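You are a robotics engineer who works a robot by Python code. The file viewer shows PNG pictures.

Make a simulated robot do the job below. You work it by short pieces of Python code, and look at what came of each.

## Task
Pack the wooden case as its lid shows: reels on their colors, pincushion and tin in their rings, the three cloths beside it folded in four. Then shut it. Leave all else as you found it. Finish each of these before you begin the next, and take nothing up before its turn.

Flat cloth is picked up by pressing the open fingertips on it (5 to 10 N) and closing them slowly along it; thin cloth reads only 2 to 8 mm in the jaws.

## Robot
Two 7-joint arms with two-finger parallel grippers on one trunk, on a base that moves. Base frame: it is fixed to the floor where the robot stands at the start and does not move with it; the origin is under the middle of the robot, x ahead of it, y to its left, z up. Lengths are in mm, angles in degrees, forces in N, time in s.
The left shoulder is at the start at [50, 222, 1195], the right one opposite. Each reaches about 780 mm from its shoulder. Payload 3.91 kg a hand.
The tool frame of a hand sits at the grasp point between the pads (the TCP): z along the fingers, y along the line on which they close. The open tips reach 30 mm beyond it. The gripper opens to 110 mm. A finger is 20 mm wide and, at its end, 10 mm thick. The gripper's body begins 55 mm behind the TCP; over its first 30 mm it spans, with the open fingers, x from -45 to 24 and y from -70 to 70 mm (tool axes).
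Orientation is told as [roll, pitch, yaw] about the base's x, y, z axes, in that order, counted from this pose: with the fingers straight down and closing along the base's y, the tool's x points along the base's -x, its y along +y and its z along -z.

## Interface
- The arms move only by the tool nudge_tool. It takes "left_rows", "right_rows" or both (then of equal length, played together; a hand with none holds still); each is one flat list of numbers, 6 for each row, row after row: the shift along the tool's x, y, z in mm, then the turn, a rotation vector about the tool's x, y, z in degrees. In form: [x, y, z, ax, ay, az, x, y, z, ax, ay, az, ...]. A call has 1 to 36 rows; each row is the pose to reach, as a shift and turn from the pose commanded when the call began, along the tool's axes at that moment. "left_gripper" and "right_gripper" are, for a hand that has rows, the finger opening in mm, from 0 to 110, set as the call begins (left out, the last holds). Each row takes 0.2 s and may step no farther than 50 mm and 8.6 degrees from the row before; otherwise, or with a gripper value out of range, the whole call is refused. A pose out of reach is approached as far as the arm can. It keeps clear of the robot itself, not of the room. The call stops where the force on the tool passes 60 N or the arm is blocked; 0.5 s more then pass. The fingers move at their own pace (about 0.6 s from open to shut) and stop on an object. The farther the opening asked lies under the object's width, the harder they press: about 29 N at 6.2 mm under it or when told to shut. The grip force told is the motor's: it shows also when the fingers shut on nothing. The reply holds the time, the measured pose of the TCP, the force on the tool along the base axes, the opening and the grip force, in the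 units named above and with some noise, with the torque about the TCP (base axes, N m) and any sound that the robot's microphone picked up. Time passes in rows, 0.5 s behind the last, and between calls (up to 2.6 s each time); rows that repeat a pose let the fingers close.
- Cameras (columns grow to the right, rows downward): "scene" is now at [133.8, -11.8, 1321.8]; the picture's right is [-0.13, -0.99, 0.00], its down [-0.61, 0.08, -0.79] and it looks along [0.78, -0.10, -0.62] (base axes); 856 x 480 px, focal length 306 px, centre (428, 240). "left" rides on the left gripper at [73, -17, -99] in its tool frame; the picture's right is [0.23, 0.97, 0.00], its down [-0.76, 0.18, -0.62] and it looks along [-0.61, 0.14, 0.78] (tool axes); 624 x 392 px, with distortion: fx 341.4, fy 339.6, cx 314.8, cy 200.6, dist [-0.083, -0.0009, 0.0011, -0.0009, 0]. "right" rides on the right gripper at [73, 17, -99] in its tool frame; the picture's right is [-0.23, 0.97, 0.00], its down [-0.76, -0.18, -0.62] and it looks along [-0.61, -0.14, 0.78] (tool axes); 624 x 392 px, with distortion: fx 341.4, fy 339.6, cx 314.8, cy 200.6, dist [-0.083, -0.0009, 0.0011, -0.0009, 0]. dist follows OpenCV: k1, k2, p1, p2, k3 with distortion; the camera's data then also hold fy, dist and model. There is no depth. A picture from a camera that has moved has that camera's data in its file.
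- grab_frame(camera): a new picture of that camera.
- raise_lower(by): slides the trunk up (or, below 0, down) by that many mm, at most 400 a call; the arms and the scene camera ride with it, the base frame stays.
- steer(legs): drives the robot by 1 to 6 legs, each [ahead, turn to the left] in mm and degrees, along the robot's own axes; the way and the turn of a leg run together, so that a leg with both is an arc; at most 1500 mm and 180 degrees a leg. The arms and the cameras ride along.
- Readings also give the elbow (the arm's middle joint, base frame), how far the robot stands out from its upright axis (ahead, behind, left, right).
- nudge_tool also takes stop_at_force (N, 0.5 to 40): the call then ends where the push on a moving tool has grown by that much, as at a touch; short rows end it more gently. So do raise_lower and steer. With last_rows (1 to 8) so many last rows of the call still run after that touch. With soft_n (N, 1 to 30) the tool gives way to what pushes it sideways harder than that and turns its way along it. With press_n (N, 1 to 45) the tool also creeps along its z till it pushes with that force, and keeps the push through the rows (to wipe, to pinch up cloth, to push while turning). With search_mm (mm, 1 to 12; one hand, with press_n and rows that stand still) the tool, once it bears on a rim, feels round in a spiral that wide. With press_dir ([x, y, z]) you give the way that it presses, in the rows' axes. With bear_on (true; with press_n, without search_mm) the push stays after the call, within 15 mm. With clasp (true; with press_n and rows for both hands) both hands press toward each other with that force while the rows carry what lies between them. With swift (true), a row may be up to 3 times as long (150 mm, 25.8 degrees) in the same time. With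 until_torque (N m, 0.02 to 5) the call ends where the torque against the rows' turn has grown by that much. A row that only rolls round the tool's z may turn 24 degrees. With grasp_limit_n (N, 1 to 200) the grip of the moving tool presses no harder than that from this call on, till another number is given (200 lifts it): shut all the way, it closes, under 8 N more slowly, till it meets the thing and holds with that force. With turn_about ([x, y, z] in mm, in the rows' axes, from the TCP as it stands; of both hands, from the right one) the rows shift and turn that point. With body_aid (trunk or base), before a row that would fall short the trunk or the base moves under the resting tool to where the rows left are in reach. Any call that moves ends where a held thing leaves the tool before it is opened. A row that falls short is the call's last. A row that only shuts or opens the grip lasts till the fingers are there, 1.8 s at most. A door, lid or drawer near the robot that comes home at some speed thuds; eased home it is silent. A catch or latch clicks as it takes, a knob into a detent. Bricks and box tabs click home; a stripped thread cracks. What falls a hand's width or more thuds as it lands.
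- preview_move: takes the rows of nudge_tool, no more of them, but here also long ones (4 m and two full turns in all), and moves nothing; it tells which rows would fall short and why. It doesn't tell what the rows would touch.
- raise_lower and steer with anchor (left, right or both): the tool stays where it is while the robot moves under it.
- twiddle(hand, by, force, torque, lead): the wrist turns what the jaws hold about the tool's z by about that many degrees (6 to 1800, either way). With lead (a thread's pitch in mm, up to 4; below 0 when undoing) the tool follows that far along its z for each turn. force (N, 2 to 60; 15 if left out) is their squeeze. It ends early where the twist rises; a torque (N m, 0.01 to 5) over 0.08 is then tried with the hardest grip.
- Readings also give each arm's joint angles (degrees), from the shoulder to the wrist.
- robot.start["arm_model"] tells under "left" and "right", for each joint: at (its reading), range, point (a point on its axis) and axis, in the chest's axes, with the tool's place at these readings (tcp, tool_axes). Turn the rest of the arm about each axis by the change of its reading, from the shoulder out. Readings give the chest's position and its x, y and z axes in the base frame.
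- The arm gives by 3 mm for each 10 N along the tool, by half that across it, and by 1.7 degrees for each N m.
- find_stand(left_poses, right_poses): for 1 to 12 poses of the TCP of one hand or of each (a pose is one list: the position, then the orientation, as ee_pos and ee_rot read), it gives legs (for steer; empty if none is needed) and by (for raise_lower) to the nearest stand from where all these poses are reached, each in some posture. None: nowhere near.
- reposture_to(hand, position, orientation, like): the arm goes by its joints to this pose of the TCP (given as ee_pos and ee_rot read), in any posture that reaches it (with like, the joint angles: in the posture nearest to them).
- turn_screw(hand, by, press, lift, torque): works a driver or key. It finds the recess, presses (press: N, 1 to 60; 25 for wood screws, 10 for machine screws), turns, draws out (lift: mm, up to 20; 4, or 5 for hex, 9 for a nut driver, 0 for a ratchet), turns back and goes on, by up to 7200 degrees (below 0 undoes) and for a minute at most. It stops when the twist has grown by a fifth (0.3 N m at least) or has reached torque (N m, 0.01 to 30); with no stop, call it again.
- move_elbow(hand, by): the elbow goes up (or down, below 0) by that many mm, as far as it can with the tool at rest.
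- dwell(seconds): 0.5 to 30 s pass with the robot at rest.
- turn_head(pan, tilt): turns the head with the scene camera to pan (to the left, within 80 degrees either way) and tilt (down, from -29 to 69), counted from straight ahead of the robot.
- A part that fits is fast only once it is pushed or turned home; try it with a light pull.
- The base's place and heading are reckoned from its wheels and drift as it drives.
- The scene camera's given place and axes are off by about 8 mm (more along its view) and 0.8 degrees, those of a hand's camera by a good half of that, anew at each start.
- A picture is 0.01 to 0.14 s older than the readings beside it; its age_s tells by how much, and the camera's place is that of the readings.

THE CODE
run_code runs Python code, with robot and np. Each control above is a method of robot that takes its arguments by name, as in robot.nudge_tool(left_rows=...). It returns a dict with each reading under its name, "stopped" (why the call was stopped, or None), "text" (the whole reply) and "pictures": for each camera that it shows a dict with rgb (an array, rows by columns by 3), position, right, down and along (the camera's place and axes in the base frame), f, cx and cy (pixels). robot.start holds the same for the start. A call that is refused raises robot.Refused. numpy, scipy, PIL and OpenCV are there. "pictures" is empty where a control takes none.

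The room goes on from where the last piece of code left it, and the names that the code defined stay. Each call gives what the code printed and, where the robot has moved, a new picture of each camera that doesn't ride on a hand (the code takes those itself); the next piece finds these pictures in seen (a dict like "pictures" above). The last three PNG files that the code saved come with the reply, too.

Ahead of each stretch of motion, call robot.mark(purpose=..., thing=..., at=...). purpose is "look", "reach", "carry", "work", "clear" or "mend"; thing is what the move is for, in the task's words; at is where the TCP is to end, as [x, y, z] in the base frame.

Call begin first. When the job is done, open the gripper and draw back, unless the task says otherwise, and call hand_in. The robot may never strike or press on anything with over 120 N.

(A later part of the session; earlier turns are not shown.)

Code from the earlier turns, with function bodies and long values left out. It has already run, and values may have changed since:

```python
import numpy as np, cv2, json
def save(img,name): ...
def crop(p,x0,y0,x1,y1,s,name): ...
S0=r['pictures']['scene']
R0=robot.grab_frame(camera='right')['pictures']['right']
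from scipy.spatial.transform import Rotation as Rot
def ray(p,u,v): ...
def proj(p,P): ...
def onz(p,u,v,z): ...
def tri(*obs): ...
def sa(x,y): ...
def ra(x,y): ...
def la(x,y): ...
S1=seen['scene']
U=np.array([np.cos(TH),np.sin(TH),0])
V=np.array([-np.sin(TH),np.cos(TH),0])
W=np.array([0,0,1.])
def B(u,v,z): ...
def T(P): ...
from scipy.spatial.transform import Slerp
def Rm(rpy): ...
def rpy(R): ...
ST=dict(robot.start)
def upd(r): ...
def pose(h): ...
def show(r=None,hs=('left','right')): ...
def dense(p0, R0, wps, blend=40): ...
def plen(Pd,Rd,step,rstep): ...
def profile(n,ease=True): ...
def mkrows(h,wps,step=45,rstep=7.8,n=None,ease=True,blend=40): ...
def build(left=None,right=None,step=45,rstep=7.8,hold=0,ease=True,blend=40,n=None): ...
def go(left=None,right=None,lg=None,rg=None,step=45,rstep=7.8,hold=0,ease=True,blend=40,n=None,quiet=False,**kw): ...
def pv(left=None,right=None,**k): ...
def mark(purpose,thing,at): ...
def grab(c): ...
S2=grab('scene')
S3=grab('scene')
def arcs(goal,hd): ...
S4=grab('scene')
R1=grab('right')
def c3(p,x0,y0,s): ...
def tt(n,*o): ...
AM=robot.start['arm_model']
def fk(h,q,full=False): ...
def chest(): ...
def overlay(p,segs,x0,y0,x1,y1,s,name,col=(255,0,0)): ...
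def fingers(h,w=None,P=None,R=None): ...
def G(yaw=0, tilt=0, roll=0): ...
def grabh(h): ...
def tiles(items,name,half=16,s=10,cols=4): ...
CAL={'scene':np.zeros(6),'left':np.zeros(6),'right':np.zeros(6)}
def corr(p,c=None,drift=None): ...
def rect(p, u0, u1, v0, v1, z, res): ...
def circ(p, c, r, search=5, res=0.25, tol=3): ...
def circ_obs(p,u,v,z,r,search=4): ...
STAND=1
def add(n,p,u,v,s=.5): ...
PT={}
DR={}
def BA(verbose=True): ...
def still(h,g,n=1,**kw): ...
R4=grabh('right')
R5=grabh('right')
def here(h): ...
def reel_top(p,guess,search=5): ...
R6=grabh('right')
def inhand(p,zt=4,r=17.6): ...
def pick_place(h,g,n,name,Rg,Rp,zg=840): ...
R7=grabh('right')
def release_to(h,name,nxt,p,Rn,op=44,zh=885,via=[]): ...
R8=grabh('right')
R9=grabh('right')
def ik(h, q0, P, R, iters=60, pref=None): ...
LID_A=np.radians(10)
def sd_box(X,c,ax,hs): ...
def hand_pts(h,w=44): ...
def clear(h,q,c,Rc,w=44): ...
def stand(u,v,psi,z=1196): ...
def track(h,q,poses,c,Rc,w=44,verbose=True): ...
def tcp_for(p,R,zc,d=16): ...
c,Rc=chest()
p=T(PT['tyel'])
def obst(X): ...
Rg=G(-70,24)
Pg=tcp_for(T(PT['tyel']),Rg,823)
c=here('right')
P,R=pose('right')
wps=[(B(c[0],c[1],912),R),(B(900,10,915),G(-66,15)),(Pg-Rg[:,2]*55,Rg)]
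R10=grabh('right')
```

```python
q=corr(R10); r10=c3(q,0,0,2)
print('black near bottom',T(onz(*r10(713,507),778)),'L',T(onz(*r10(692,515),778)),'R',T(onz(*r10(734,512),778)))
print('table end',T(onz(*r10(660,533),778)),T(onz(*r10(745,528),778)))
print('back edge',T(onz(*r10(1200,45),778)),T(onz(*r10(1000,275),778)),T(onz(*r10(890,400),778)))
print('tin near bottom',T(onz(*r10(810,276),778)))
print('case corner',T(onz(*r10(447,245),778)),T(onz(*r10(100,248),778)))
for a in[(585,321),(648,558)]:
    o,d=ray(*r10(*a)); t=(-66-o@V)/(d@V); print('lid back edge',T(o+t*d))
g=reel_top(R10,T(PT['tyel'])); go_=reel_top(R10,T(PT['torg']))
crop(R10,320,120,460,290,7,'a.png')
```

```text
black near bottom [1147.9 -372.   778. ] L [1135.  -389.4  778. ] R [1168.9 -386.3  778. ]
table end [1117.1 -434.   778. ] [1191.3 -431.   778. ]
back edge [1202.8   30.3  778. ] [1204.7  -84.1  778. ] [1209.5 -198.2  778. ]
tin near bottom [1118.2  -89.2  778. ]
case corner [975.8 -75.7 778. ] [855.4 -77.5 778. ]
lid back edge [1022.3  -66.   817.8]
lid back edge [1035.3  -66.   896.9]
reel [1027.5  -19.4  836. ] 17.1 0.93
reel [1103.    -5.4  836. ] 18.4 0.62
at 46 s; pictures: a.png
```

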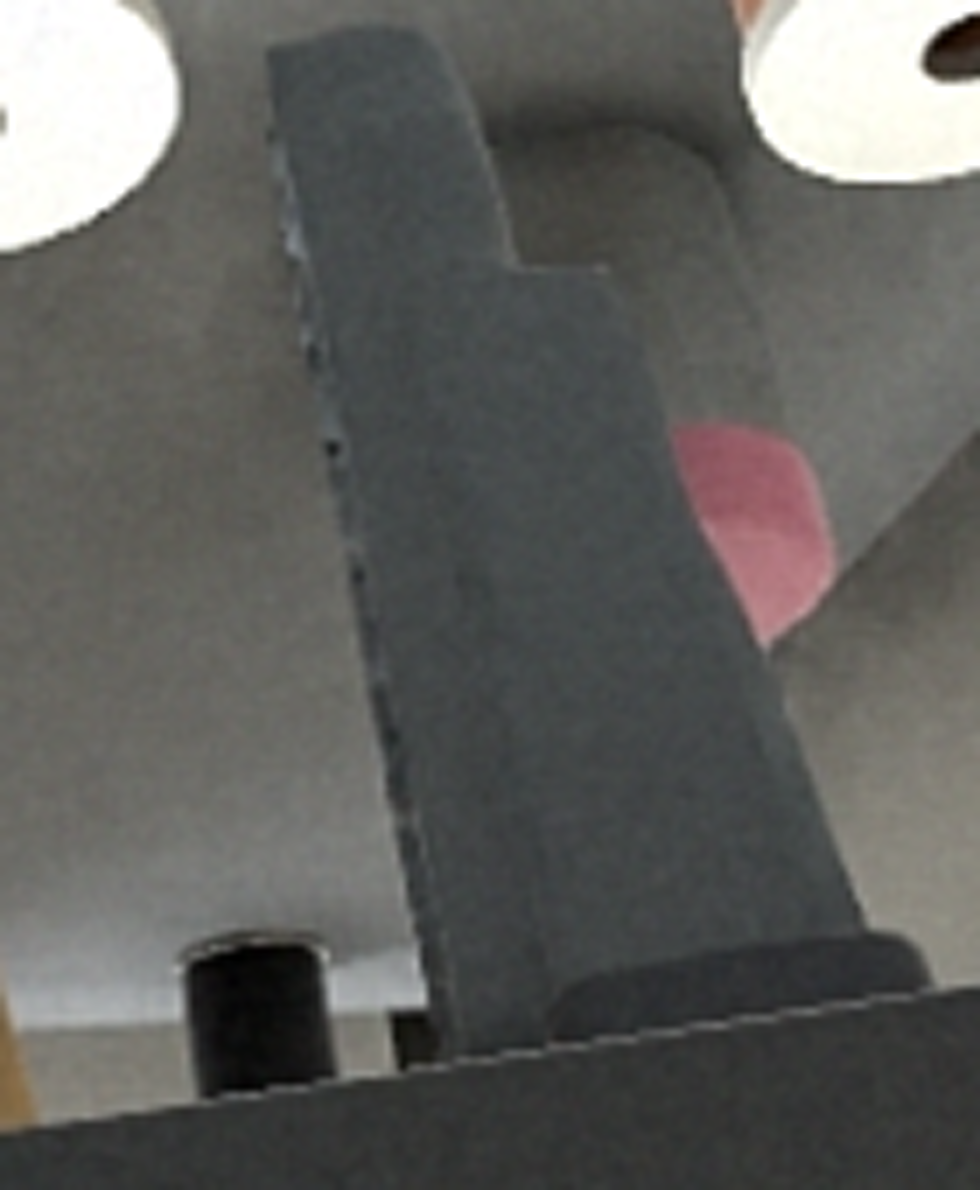

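```python
r10=c3(R10,0,0,2)
tiles([r10(624,274),r10(920,252),r10(63,578),r10(112,601)],'a.png')
add('tyel',*r10(624,274),.4); add('torg',*r10(920,252),.4)
r5=c3(R5,0,0,2)
for n,a in[('blk',(383,385)),('grn',(874,283)),('yel',(1143,231))]: add('p'+n,*r5(*a),.5)
add('pyel',*c3(R7,0,0,2)(808,145),1.); add('porg',*c3(R9,0,0,2)(557,502),.6); add('pyel',*r10(10,519),1.)
for p_,ns in((R5,['blk','grn','yel']),(R7,['yel'])):
  for n in ns:
    q=corr(p_); c,rr,ql=circ(q,T(PT['d'+n]),22,3)
    if ql>.5: add('d'+n,p_,*proj(q,B(*c))[0],.4)
BA()
```

```text
rms 0.5196225761889879 max 2.597814332908034 finger [-0.3 -0.7]
scene [1.57, 1.21, -5.11, -0.38, -0.23, -0.65] [1.6, 1.86, 1.4, 0.14, 0.14, 0.09]
left [-0.15, 1.45, -1.52, -0.06, 0.11, 0.21] [0.39, 0.65, 0.7, 0.17, 0.12, 0.12]
right [4.55, -3.82, 3.19, -0.14, -0.33, -0.44] [0.24, 0.51, 0.63, 0.08, 0.07, 0.06]
{0: array([-8.9, -4.4,  0.4])}
dblk [ 751.6 -375.5  787. ] [0.4 0.4 0.9]
dblu [ 750.7 -323.4  787. ] [0.4 0.4 0.9]
dgrn [ 749.9 -271.4  786.9] [0.3 0.3 0.9]
dorg [ 748.3 -167.4  787. ] [0.3 0.3 0.8]
dred [ 747.5 -115.4  787. ] [0.3 0.4 0.9]
dyel [ 749.  -219.4  787. ] [0.3 0.3 0.8]
hL [ 976.8 -141.5  819.5] [2.1 1.1 2.7]
hR [ 979.7 -339.9  820.3] [2.4 2.5 3.5]
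pblk [ 751.7 -375.4  826.7] [0.4 0.4 0.8]
pblu [ 750.7 -323.4  826.6] [0.4 0.4 0.9]
pgrn [ 750.  -271.3  826.6] [0.3 0.3 0.8]
pink [1032.5 -292.7  881.1] [2.7 2.1 2.8]
porg [ 748.3 -167.4  826.6] [0.3 0.3 0.8]
pred [ 747.5 -115.4  826.5] [0.3 0.4 0.8]
purple [1031.6 -188.   880.5] [2.5 1.4 2.5]
pyel [ 749.  -219.4  826.8] [0.3 0.3 0.8]
tblu [749.9  33.9 836.7] [0.4 0.3 0.9]
tgrn [867.5  47.2 836.8] [0.4 0.3 0.9]
torg [1103.2   -4.9  836.9] [0.6 0.8 0.9]
tred [946.5  37.2 836.8] [0.4 0.4 0.9]
tyel [1027.1  -16.9  836.9] [0.4 0.6 0.9]
at 46 s; pictures: a.png
```

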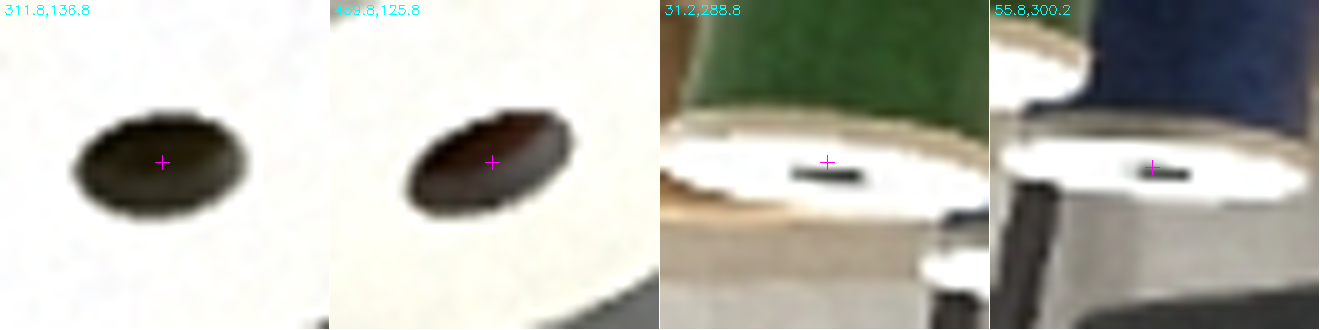

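```python
ZT=836.9
def grip_tilted(h,top,Rg,zc=823,d=16):
    go(**{h:[(tcp_for(top,Rg,zc,d),Rg)]},step=25,quiet=True)
    still(h,0,grasp_limit_n=25); print('width',ST[h+'_width'],'at',here(h),ST[h+'_ee_rot'],ST[h+'_ft_force'])
    assert 29<ST[h+'_width']<36
    p=grabh(h); P,R=pose(h)
    c=reel_top2(p,top)
    o=R.T@(B(*c)-P); print('top in tool',o); return p,o,R.T@W
def reel_top2(p,guess,search=4):
    c,rr,ql=circ(corr(p),[guess[0],guess[1],ZT],17.3,search); print('reel',c,round(rr,1),round(ql,2)); return c
def peg_pose(n,o,Rp,dz=0): 
    t=PT['p'+n].copy(); t[2]=ZT+8.3+dz; return t-Rp@o
top=T(PT['tyel'])
R11,o,up=grip_tilted('right',top,Rg);crop(R11,0,0,624,392,2,'a.png')
```

```text
width 33.3 at [1024.6  -10.5  836.4] [0.2, -24.1, -84.9] [1.7, 0.3, 1.6]
reel [1027.5  -18.4  836.9] 16.9 0.82
top in tool [-7.9 -0.   3. ]
at 47 s; pictures: scene, a.png
```

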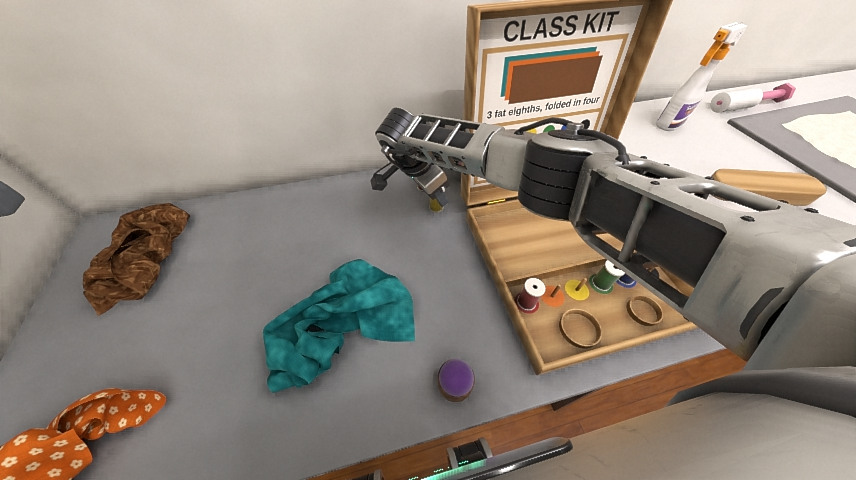

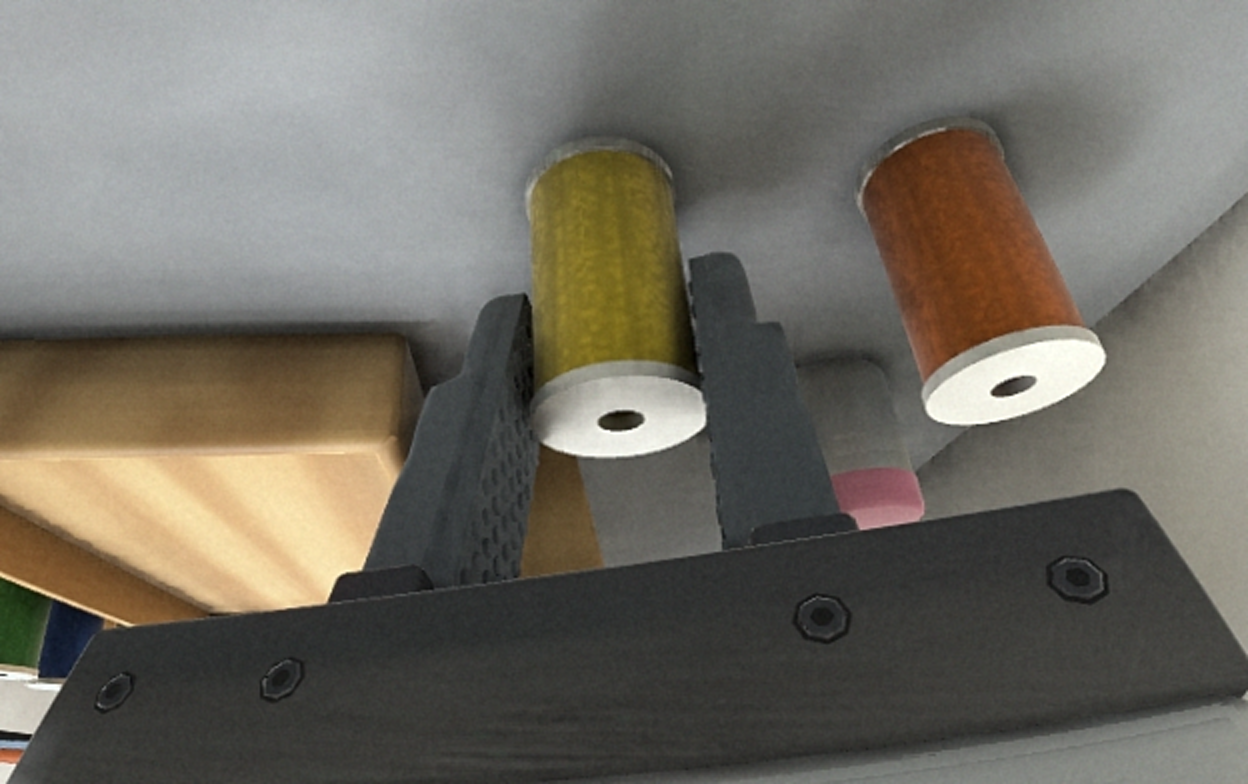

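```python
P,R=pose('right'); o=R.T@(B(1027.3,-17.4,ZT)-P)
Rp=G(-65,24); Ps=peg_pose('yel',o,Rp)
mark('carry','yellow reel',Ps)
go(right=[(P+B(-12,10,45),Rg),(B(900,-10,922),Rg,50),(Ps+[0,0,77],Rp,22),(Ps+[0,0,47],Rp)],blend=25)
R12=grabh('right');crop(R12,0,0,624,392,2,'a.png')
print(np.abs(R12['rgb'][60:240,260:360].astype(int)-R11['rgb'][60:240,260:360]).mean())
tiles([(R11,310.3,210),(R12,310.3,210),(R11,302,69),(R12,302,69)],'b.png')
```

```text
right uvz [ 745.5 -212.9  893.2] rot [-0.2, -23.9, -80.0] F [0.5, -0.8, 1.4] w 33.0 g 22.8 elb [ 555.1 -363.7 1164. ] q [66.4, 78.4, -96.2, 132.0, -133.8, 86.1, -52.9]
  > right joints allow a turn about the tool's z of: [230.0, -120.0]
t 49.9 chest [ 428.8  144.7 1197.4]
28.132407407407406
at 50 s; pictures: scene, a.png, b.png
```

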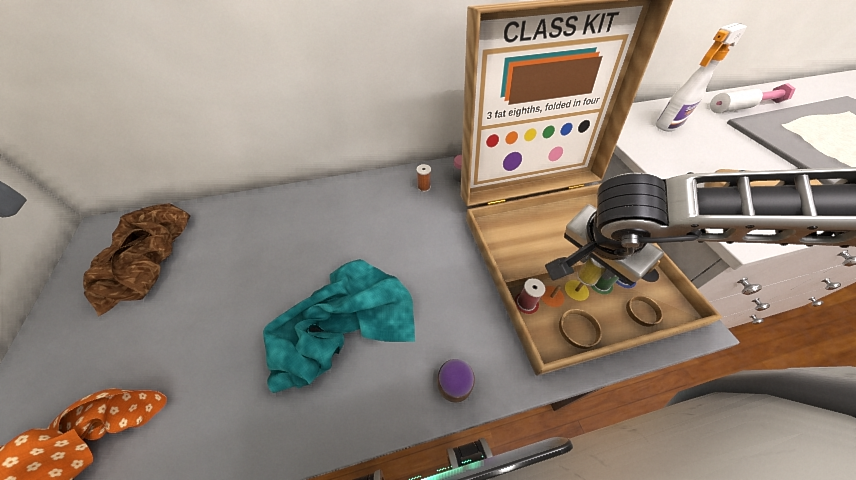

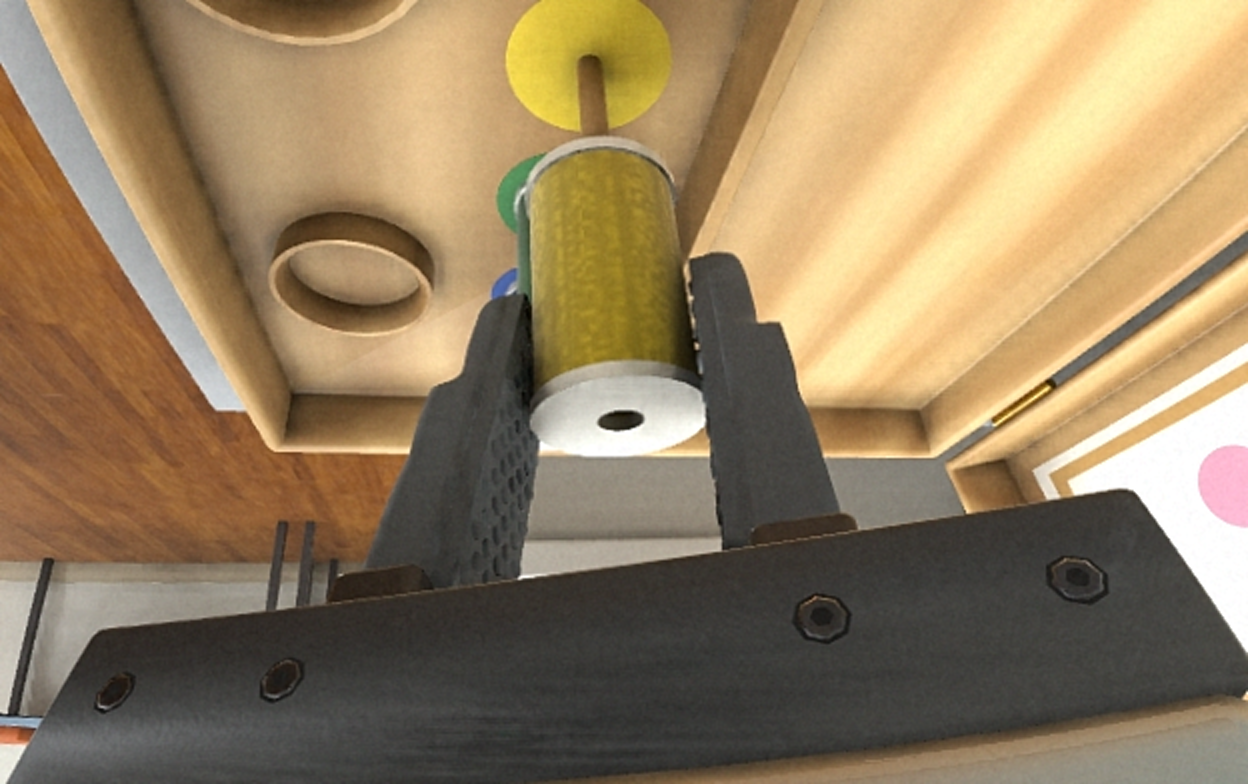

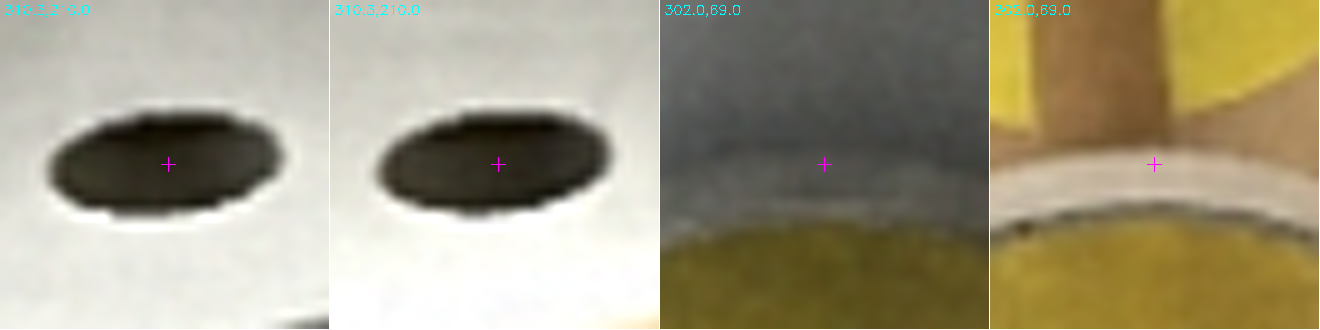

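```python
r=go(right=[(Ps+[0,0,-6],Rp)],step=8,ease=False,stop_at_force=8)
print('seat error',pose('right')[0][2]-Ps[2])
R13=grabh('right');crop(R13,0,0,624,392,2,'a.png')
cS4=corr(S4);cR1=corr(R1);cS2=corr(S2,drift=DR[0]);cS0=corr(S0,drift=DR[0]);cR0=corr(R0,drift=DR[0]);cS3=corr(S3,drift=DR[0]);cS1=corr(S1,drift=DR[0])
crop(S4,600,0,856,360,4,'b.png');crop(S4,340,420,520,480,6,'c.png')
tt('dresser corner top',c3(cR1,0,0,2)(179,141),c3(cS0,600,80,4)(355,755),c3(cR0,0,0,2)(373,488))
```

```text
STOPPED: stopped in row 7 (right hand): the force on the tool changed by as much as was asked; the commanded pose now lies on the row's line, as far along as the tool got
right uvz [ 746.1 -212.5  844.8] rot [0.0, -24.2, -80.1] F [1.1, -0.7, 1.9] w 33.0 g 23.3 elb [ 568.8 -357.  1145. ] q [60.4, 74.1, -99.0, 126.1, -140.5, 80.9, -49.3]
  > right joints allow a turn about the tool's z of: [230.0, -130.0]
  > stopped in row 7 (right hand): the force on the tool changed by as much as was asked; the commanded pose now lies on the row's line, as far along as the tool got
t 52.8 chest [ 428.5  144.7 1197.3]
seat error 0.08661978726991038
dresser corner top [ 697.1 -479.7  849.1] [4.7, 8.1, 5.3]
at 53 s; pictures: scene, a.png, b.png, c.png
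```

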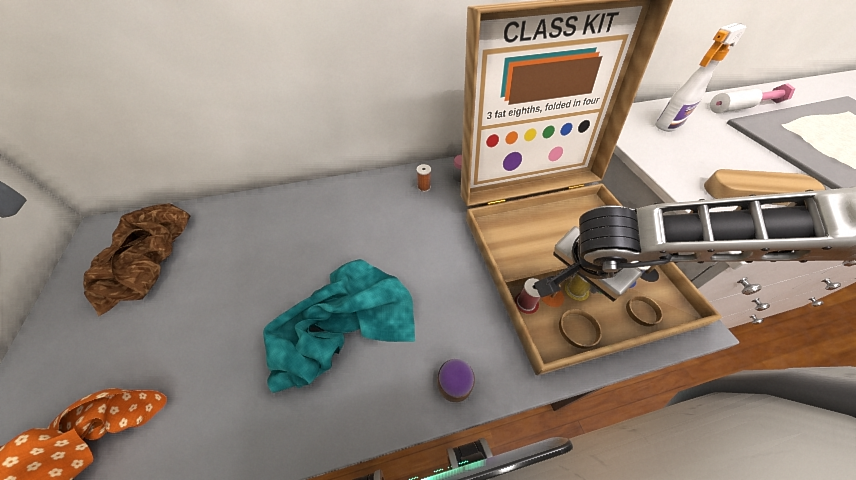

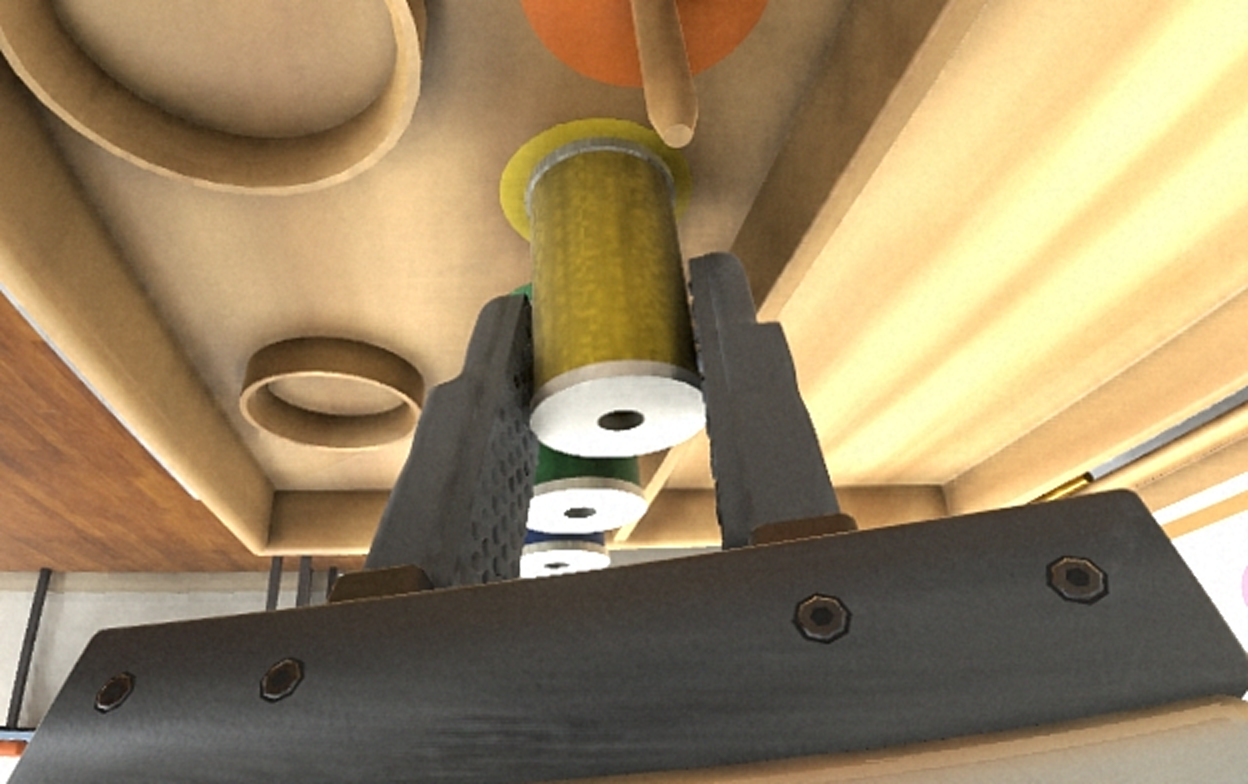

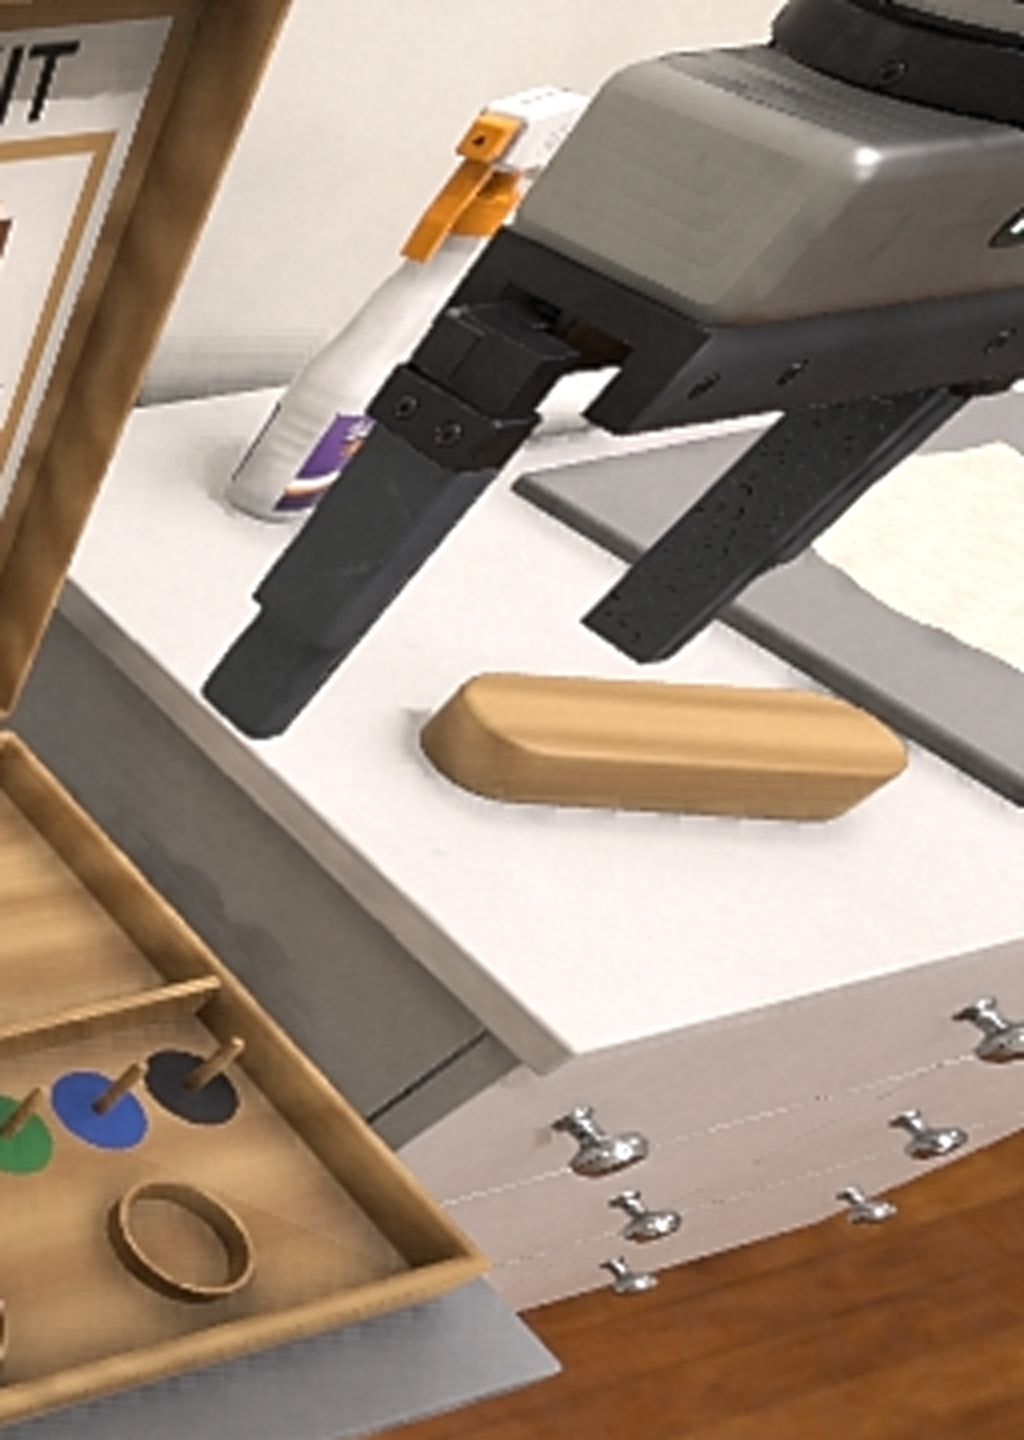

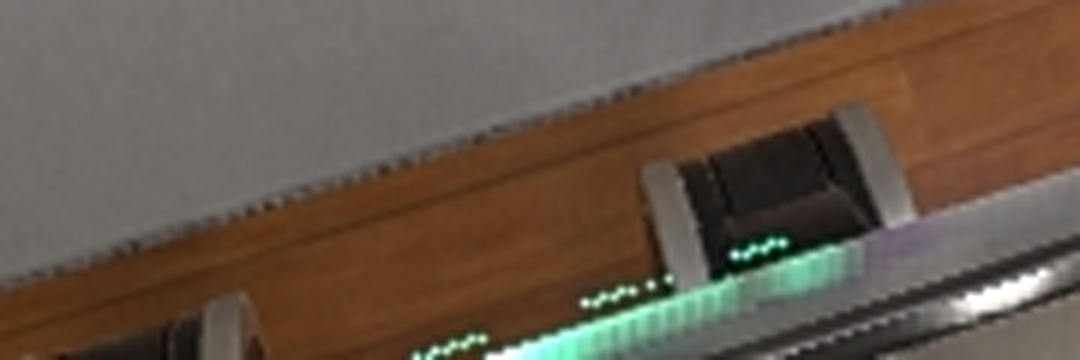

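```python
b4=c3(cS4,600,0,4); b0=c3(cS0,600,80,4); q1=c3(cR1,0,0,2); q3=c3(cS3,200,60,2.5)
tt('dresser corner',b4(578,1056),q1(179,141),b0(358,755))
tt('dresser corner low',b4(544,1076),q1(203,180),b0(334,777))
tt('bottle nozzle',b4(478,140),b0(436,152))
tt('bottle base',b4(275,495),b0(355,418))
tt('clapper tip',b4(420,738),q1(210,415),b0(357,580))
tt('table FR',b4(560,1368),(cS0,673,327))
for z in(0,60,150,250):
    print(z,[ (T(onz(cS4,u,v,z))-[428.5,144.7,0]).round() for u,v in[(450,447),(481,437),(378,469)]])
print('legs',T(onz(cS0,556,442,0)),T(onz(cS1,541,246,0)),T(onz(cS2,552,412,0)), T(onz(cS1,535,243,0)),T(onz(cS1,545,247,0)))
tt('lid TR front',(cS2,661,51),(cS0,651,82),q3(298,137))
tt('lid TL front',c3(cS4,350,0,3)(383,21),(cS2,517,46))
tt('tab TL',(cS2,576,35.5),q3(96,132),c3(cS0,420,50,4)(588,74))
tt('tab TR',(cS2,604.5,36),q3(168,126),c3(cS0,420,50,4)(703,76))
```

```text
dresser corner [ 695.7 -477.7  857.7] [3.2, 8.1, 5.3]
dresser corner low [ 714.3 -495.4  826. ] [13.8, 14.7, 1.4]
bottle nozzle [1079.9 -605.7 1073.7] [0.7, 0.7]
bottle base [1104.1 -666.9  861.9] [5.3, 5.3]
clapper tip [ 880.6 -570.1  857.4] [2.9, 2.0, 1.2]
table FR [ 592.8 -444.9  777.5] [1.3, 1.3]
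0 [array([ 175., -121.,    0.]), array([ 177., -237.,    0.]), array([174., 135.,   0.])]
60 [array([ 173., -116.,   60.]), array([ 174., -227.,   60.]), array([171., 128.,  60.])]
150 [array([ 168., -109.,  150.]), array([ 170., -213.,  150.]), array([167., 117., 150.])]
250 [array([ 164., -102.,  250.]), array([ 165., -196.,  250.]), array([163., 105., 250.])]
legs [ 628.  -408.4    0. ] [ 623.6 -414.4    0. ] [ 624.8 -409.7    0. ] [ 633.8 -387.6    0. ] [ 621.6 -432.1    0. ]
lid TR front [1086.  -428.  1152.5] [1.3, 1.8, 0.9]
lid TL front [1033.   -68.  1161.8] [1.8, 1.8]
tab TL [1110.3 -216.9 1175.6] [2.0, 0.3, 1.9]
tab TR [1122.5 -292.8 1174. ] [0.3, 1.3, 1.1]
at 53 s; pictures: none, as the robot has not moved
```

```python
q=corr(R10); r10=c3(q,0,0,2)
print('black near bottom',T(onz(*r10(713,507),779)),'back edge',T(onz(*r10(1200,45),779)),T(onz(*r10(1000,275),779)),T(onz(*r10(890,400),779)))
CA=np.radians(0.92); CU=np.array([np.cos(CA),np.sin(CA),0]); CV=np.array([-np.sin(CA),np.cos(CA),0]); CO=np.array([749.6,-245.4,0])
LID_A=np.radians(9.5); OFF=np.zeros(3)
def obst(X):
    X=X-OFF
    Y=np.stack([(X-CO)@CU,(X-CO)@CV,X[:,2]],1)
    up=np.array([np.sin(LID_A),0,np.cos(LID_A)]); bk=np.array([np.cos(LID_A),0,-np.sin(LID_A)])
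    lid=sd_box(Y,np.array([228,0,822.])+up*173+bk*24,np.stack([bk,[0,1,0],up],1),np.array([24,178,173.]))
    case=sd_box(Y,np.array([58,0,798.]),np.eye(3),np.array([171,178,20.]))
    dr=sd_box(X,np.array([950,-990,430.]),np.eye(3),np.array([260,510,430.]))
    cl=sd_box(X,np.array([810,-670,880.]),np.eye(3),np.array([90,115,25.]))
    bo=sd_box(X,np.array([1105,-660,975.]),np.eye(3),np.array([55,65,120.]))
    return dict(lid=lid,case=case,wall=1205+(-X[:,1])*.016-X[:,0],lwall=783-X[:,1],table=np.where((X[:,0]>580)&(X[:,1]>-450),X[:,2]-779,999),dresser=dr,clap=cl,bottle=bo)
BK=np.array([1152,-386,ZT])
def handclear(h,P,R,w=44):
    hp,hr=hand_pts(h,w); X=T(P+hp@R.T); return {k:int((d-hr).min()) for k,d in obst(X).items() if (d-hr).min()<60}
for hd in(30,40,50,60):
  for t in(35,45,55):
    R=G(hd-180,-t); R2_=G(hd,t)
    print(hd,t,'top',handclear('right',tcp_for(BK,R,825),R),'| under',handclear('right',tcp_for(BK,R2_,825),R2_))
```

```text
black near bottom [1147.4 -371.   779. ] back edge [1202.1   30.8  779. ] [1204.1  -83.3  779. ] [1208.9 -197.3  779. ]
30 35 top {'lid': -23, 'wall': 27, 'table': 28, 'dresser': -2} | under {'lid': -23, 'case': 50, 'wall': 28, 'table': 28, 'dresser': 9}
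30 45 top {'lid': -22, 'wall': 28, 'table': 29, 'dresser': -7} | under {'lid': -18, 'case': 29, 'wall': 28, 'table': 29, 'dresser': 0}
30 55 top {'lid': -20, 'case': 50, 'wall': 28, 'table': 29, 'dresser': -13} | under {'lid': -23, 'case': 14, 'wall': 28, 'table': 24, 'dresser': -2}
40 35 top {'lid': -11, 'wall': 24, 'table': 28, 'dresser': -2} | under {'lid': -6, 'wall': 18, 'table': 28, 'dresser': 1}
40 45 top {'lid': -7, 'wall': 25, 'table': 29, 'dresser': -12} | under {'lid': -7, 'case': 48, 'wall': 25, 'table': 29, 'dresser': -13}
40 55 top {'lid': -8, 'case': 51, 'wall': 25, 'table': 29, 'dresser': -13, 'bottle': 54} | under {'lid': -2, 'case': 39, 'wall': 25, 'table': 29, 'dresser': -15, 'bottle': 54}
50 35 top {'lid': -1, 'wall': 20, 'table': 28, 'dresser': -2} | under {'lid': 2, 'wall': 8, 'table': 28, 'dresser': -5}
50 45 top {'lid': 1, 'wall': 23, 'table': 29, 'dresser': -13, 'bottle': 47} | under {'lid': 2, 'wall': 18, 'table': 29, 'dresser': -30, 'bottle': 47}
50 55 top {'lid': 2, 'case': 55, 'wall': 23, 'table': 29, 'dresser': -15, 'bottle': 29} | under {'lid': 0, 'wall': 23, 'table': 29, 'dresser': -36, 'bottle': 29}
60 35 top {'lid': 15, 'wall': 9, 'table': 28, 'dresser': -2, 'bottle': 56} | under {'lid': 11, 'wall': 1, 'table': 28, 'dresser': -5, 'bottle': 56}
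60 45 top {'lid': 11, 'wall': 16, 'table': 29, 'dresser': -12, 'bottle': 32} | under {'lid': 12, 'wall': 8, 'table': 29, 'dresser': -30, 'bottle': 32}
60 55 top {'lid': 12, 'wall': 21, 'table': 29, 'dresser': -13, 'bottle': 12} | under {'lid': 12, 'wall': 15, 'table': 29, 'dresser': -54, 'bottle': 12}
at 53 s; pictures: none, as the robot has not moved
```

```python
def plane(p,a,b):
    o,d1=ray(*a);_,d2=ray(*b);n=np.cross(d1,d2);n/=np.linalg.norm(n);return T(n),n@o
q4=c3(corr(R4),0,0,2); q12=c3(corr(R12),0,0,2)
PL=[plane(0,q1(180,141),q1(300,362)),plane(0,b4(578,1056),b4(70,578)),plane(0,b0(358,755),b0(82,398)),plane(0,q4(74,167),q4(358,560)),plane(0,q12(530,540),q12(710,538))]
for u in(750,900,1050):
    A=np.array([n[1:] for n,d in PL]);b=np.array([d-n[0]*u for n,d in PL]); x=np.linalg.lstsq(A,b,rcond=None)[0]; print(u,x,A@x-b)
print([ (n.round(2),) for n,d in PL])
def boxsegs(P,R,x,y,z):
    c=lambda i,j,k:P+R@[x[i],y[j],z[k]]
    return [[c(0,0,k),c(1,0,k),c(1,1,k),c(0,1,k),c(0,0,k)] for k in(0,1)]+[[c(i,j,0),c(i,j,1)] for i in(0,1) for j in(0,1)]
P,R=np.array(robot.start['right_ee_pos']),Rm(robot.start['right_ee_rot'])
cS3n=corr(S3)
segs=boxsegs(P,R,(-45,24),(-70,70),(-55,-85))+boxsegs(P,R,(-35,24),(-60,60),(-85,-118))+fingers('right',110,P,R)+[[P+R@[50*np.cos(a),50*np.sin(a),-190] for a in np.linspace(0,6.3,30)],[P+R@[42*np.cos(a),42*np.sin(a),-135] for a in np.linspace(0,6.3,30)],[P+R@[82,19,-111]]]
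overlay(cS3n,segs,360,10,600,290,4,'a.png')
P,R=np.array(robot.start['left_ee_pos']),Rm(robot.start['left_ee_rot'])
segs=boxsegs(P,R,(-45,24),(-70,70),(-55,-85))+boxsegs(P,R,(-35,24),(-60,60),(-85,-118))+fingers('left',110,P,R)+[[P+R@[82,-19,-111]]]
overlay(corr(S0),segs,280,0,520,250,4,'b.png')
```

```text
750 [-488.9  841.2] [ 5.3 -9.4 -8.1  6.8  6. ]
900 [-493.8  837.9] [ 1.1 -7.8 -5.2  8.3  4. ]
1050 [-498.8  834.5] [-3.  -6.3 -2.3  9.9  1.9]
[(array([-0. , -0.8,  0.6]),), (array([ 0. , -0.6,  0.8]),), (array([ 0. , -0.7,  0.7]),), (array([ 0. , -0.7,  0.7]),), (array([-0. , -0.3,  1. ]),)]
at 53 s; pictures: a.png, b.png
```

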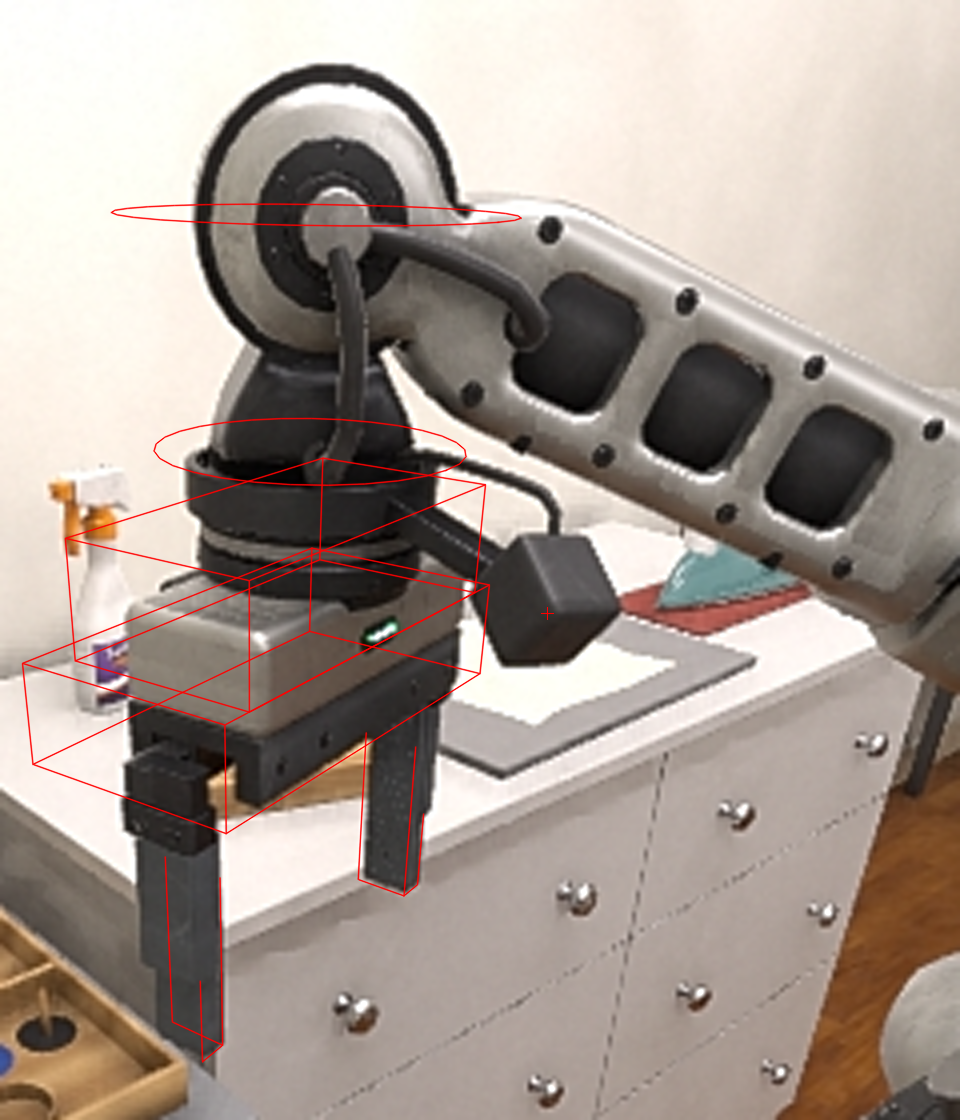

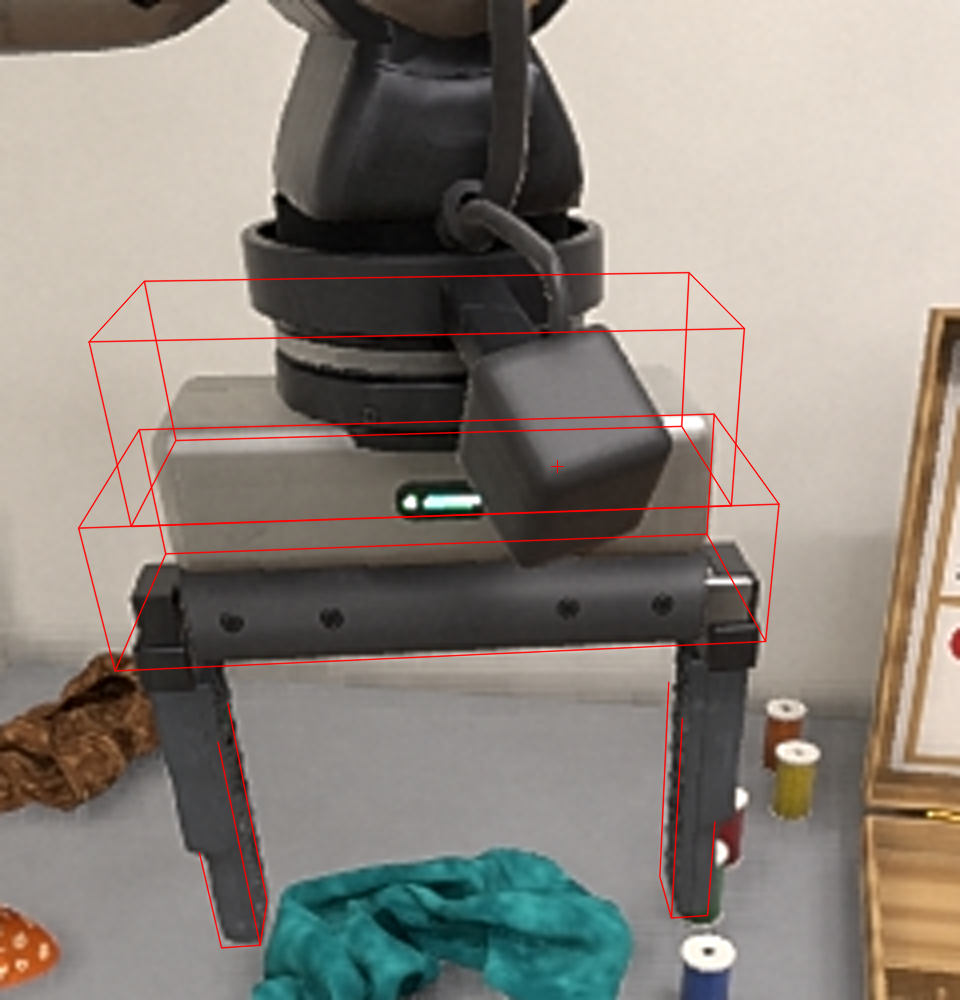

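```python
def vline(v,z,u0=700,u1=1200): return [B(u,v,z) for u in np.linspace(u0,u1,30)]
overlay(cR1,[vline(-480,857)],40,40,260,320,4,'a.png')
overlay(corr(R4),[vline(-480,857)],0,40,220,320,4,'b.png')
overlay(corr(R12),[vline(-480,857)],230,200,500,320,4,'c.png')
```

```text
at 53 s; pictures: a.png, b.png, c.png
```

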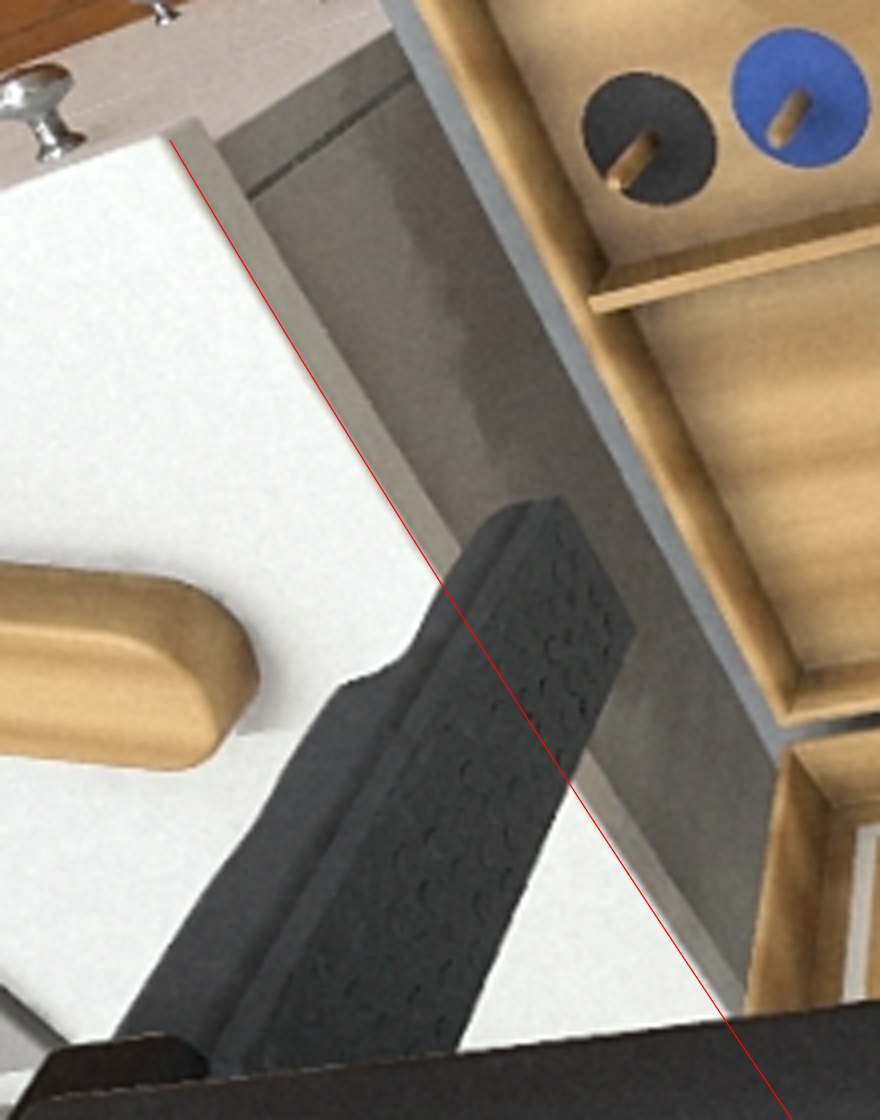

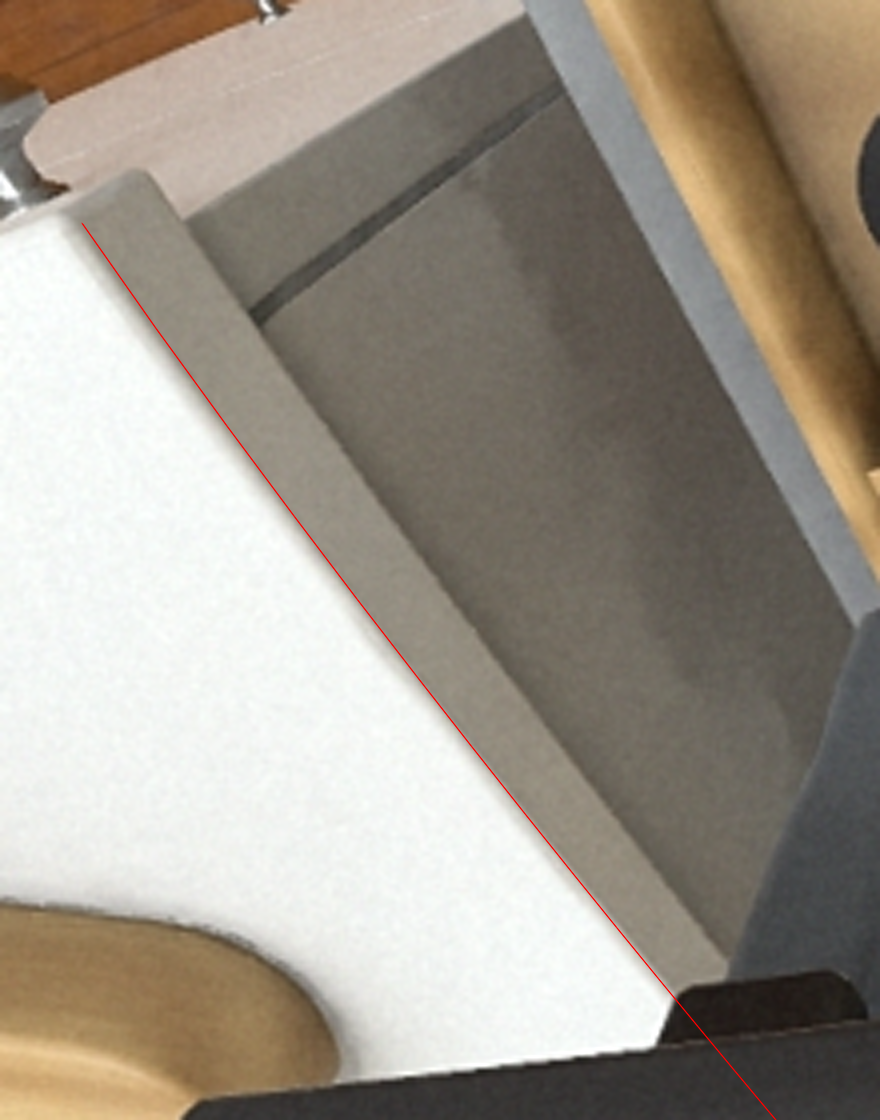

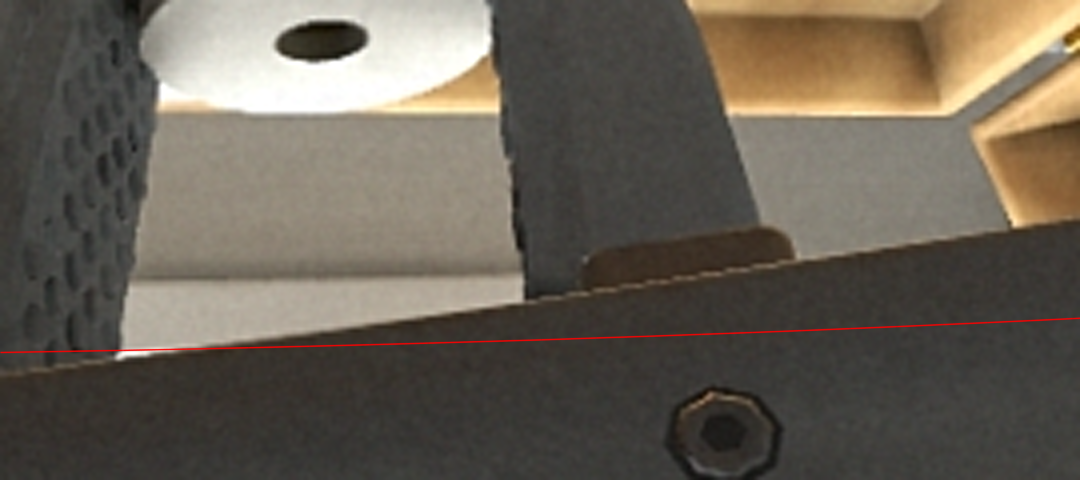

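```python
def hand_pts(h,w=44):
    pts=[(x,y,z) for x in(-24,0,24) for y in(-58,-30,0,30,58) for z in(-55,-76,-98)]+[(-45,y,z) for y in(-35,0,35) for z in(-55,-76,-98)]
    pts+=[(x,s*(w/2+t),z) for x in(-10,10) for s in(1,-1) for t,z in((10,30),(15,0),(16,-40),(16,-70))]
    rad=[0]*len(pts); pts+=[(82,-19 if h=='left' else 19,-111),(0,0,-125),(0,0,-155),(0,0,-190)]; rad+=[25,36,36,42]
    return np.array(pts,float),np.array(rad,float)
def clear(h,q,c,Rc,w=44):
    p,Rt,pts,ax=fk(h,q,True); hp,hr=hand_pts(h,w)
    X=[p+hp@Rt.T]; rr=[hr]
    for a,b,r0,r1_ in((pts[1],pts[3],60,60),(pts[3],pts[5],55,36)):
        X.append(a+np.linspace(0,1,14)[:,None]*(b-a)); rr.append(np.linspace(r0,r1_,14))
    X=T(np.vstack(X)@Rc.T+c); rr=np.concatenate(rr); n=len(hp)
    return {k:(int((d-rr)[:n].min()),int((d-rr)[n:].min())) for k,d in obst(X).items()},T(Rc@pts[3]+c)
for hd in(40,50,55,60,70):
  for t in(30,35,40,45):
    R=G(hd-180,-t)
    print(hd,t,'top',handclear('right',tcp_for(BK,R,827,18),R))
```

```text
40 30 top {'lid': -5, 'wall': 17, 'table': 32, 'dresser': 20}
40 35 top {'lid': 2, 'wall': 27, 'table': 32, 'dresser': 16}
40 40 top {'lid': 1, 'wall': 27, 'table': 32, 'dresser': 10}
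40 45 top {'lid': -1, 'wall': 26, 'table': 32, 'dresser': 4}
50 30 top {'lid': 11, 'wall': 15, 'table': 32, 'dresser': 15}
50 35 top {'lid': 8, 'wall': 24, 'table': 32, 'dresser': 11}
50 40 top {'lid': 5, 'wall': 24, 'table': 32, 'dresser': 9}
50 45 top {'lid': 6, 'wall': 24, 'table': 32, 'dresser': 1, 'bottle': 54}
55 30 top {'lid': 14, 'wall': 14, 'table': 32, 'dresser': 14}
55 35 top {'lid': 12, 'wall': 22, 'table': 32, 'dresser': 9}
55 40 top {'lid': 13, 'wall': 24, 'table': 32, 'dresser': 7, 'bottle': 57}
55 45 top {'lid': 13, 'wall': 24, 'table': 32, 'dresser': 1, 'bottle': 46}
60 30 top {'lid': 18, 'wall': 14, 'table': 32, 'dresser': 13}
60 35 top {'lid': 19, 'wall': 20, 'table': 32, 'dresser': 8}
60 40 top {'lid': 19, 'wall': 23, 'table': 32, 'dresser': 6, 'bottle': 51}
60 45 top {'lid': 19, 'wall': 23, 'table': 32, 'dresser': 1, 'bottle': 39}
70 30 top {'lid': 30, 'wall': 10, 'table': 32, 'dresser': 13}
70 35 top {'lid': 30, 'wall': 12, 'table': 32, 'dresser': 8, 'bottle': 54}
70 40 top {'lid': 30, 'wall': 15, 'table': 32, 'dresser': 5, 'bottle': 41}
70 45 top {'lid': 29, 'wall': 17, 'table': 32, 'dresser': 1, 'bottle': 28}
at 53 s; pictures: none, as the robot has not moved
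```

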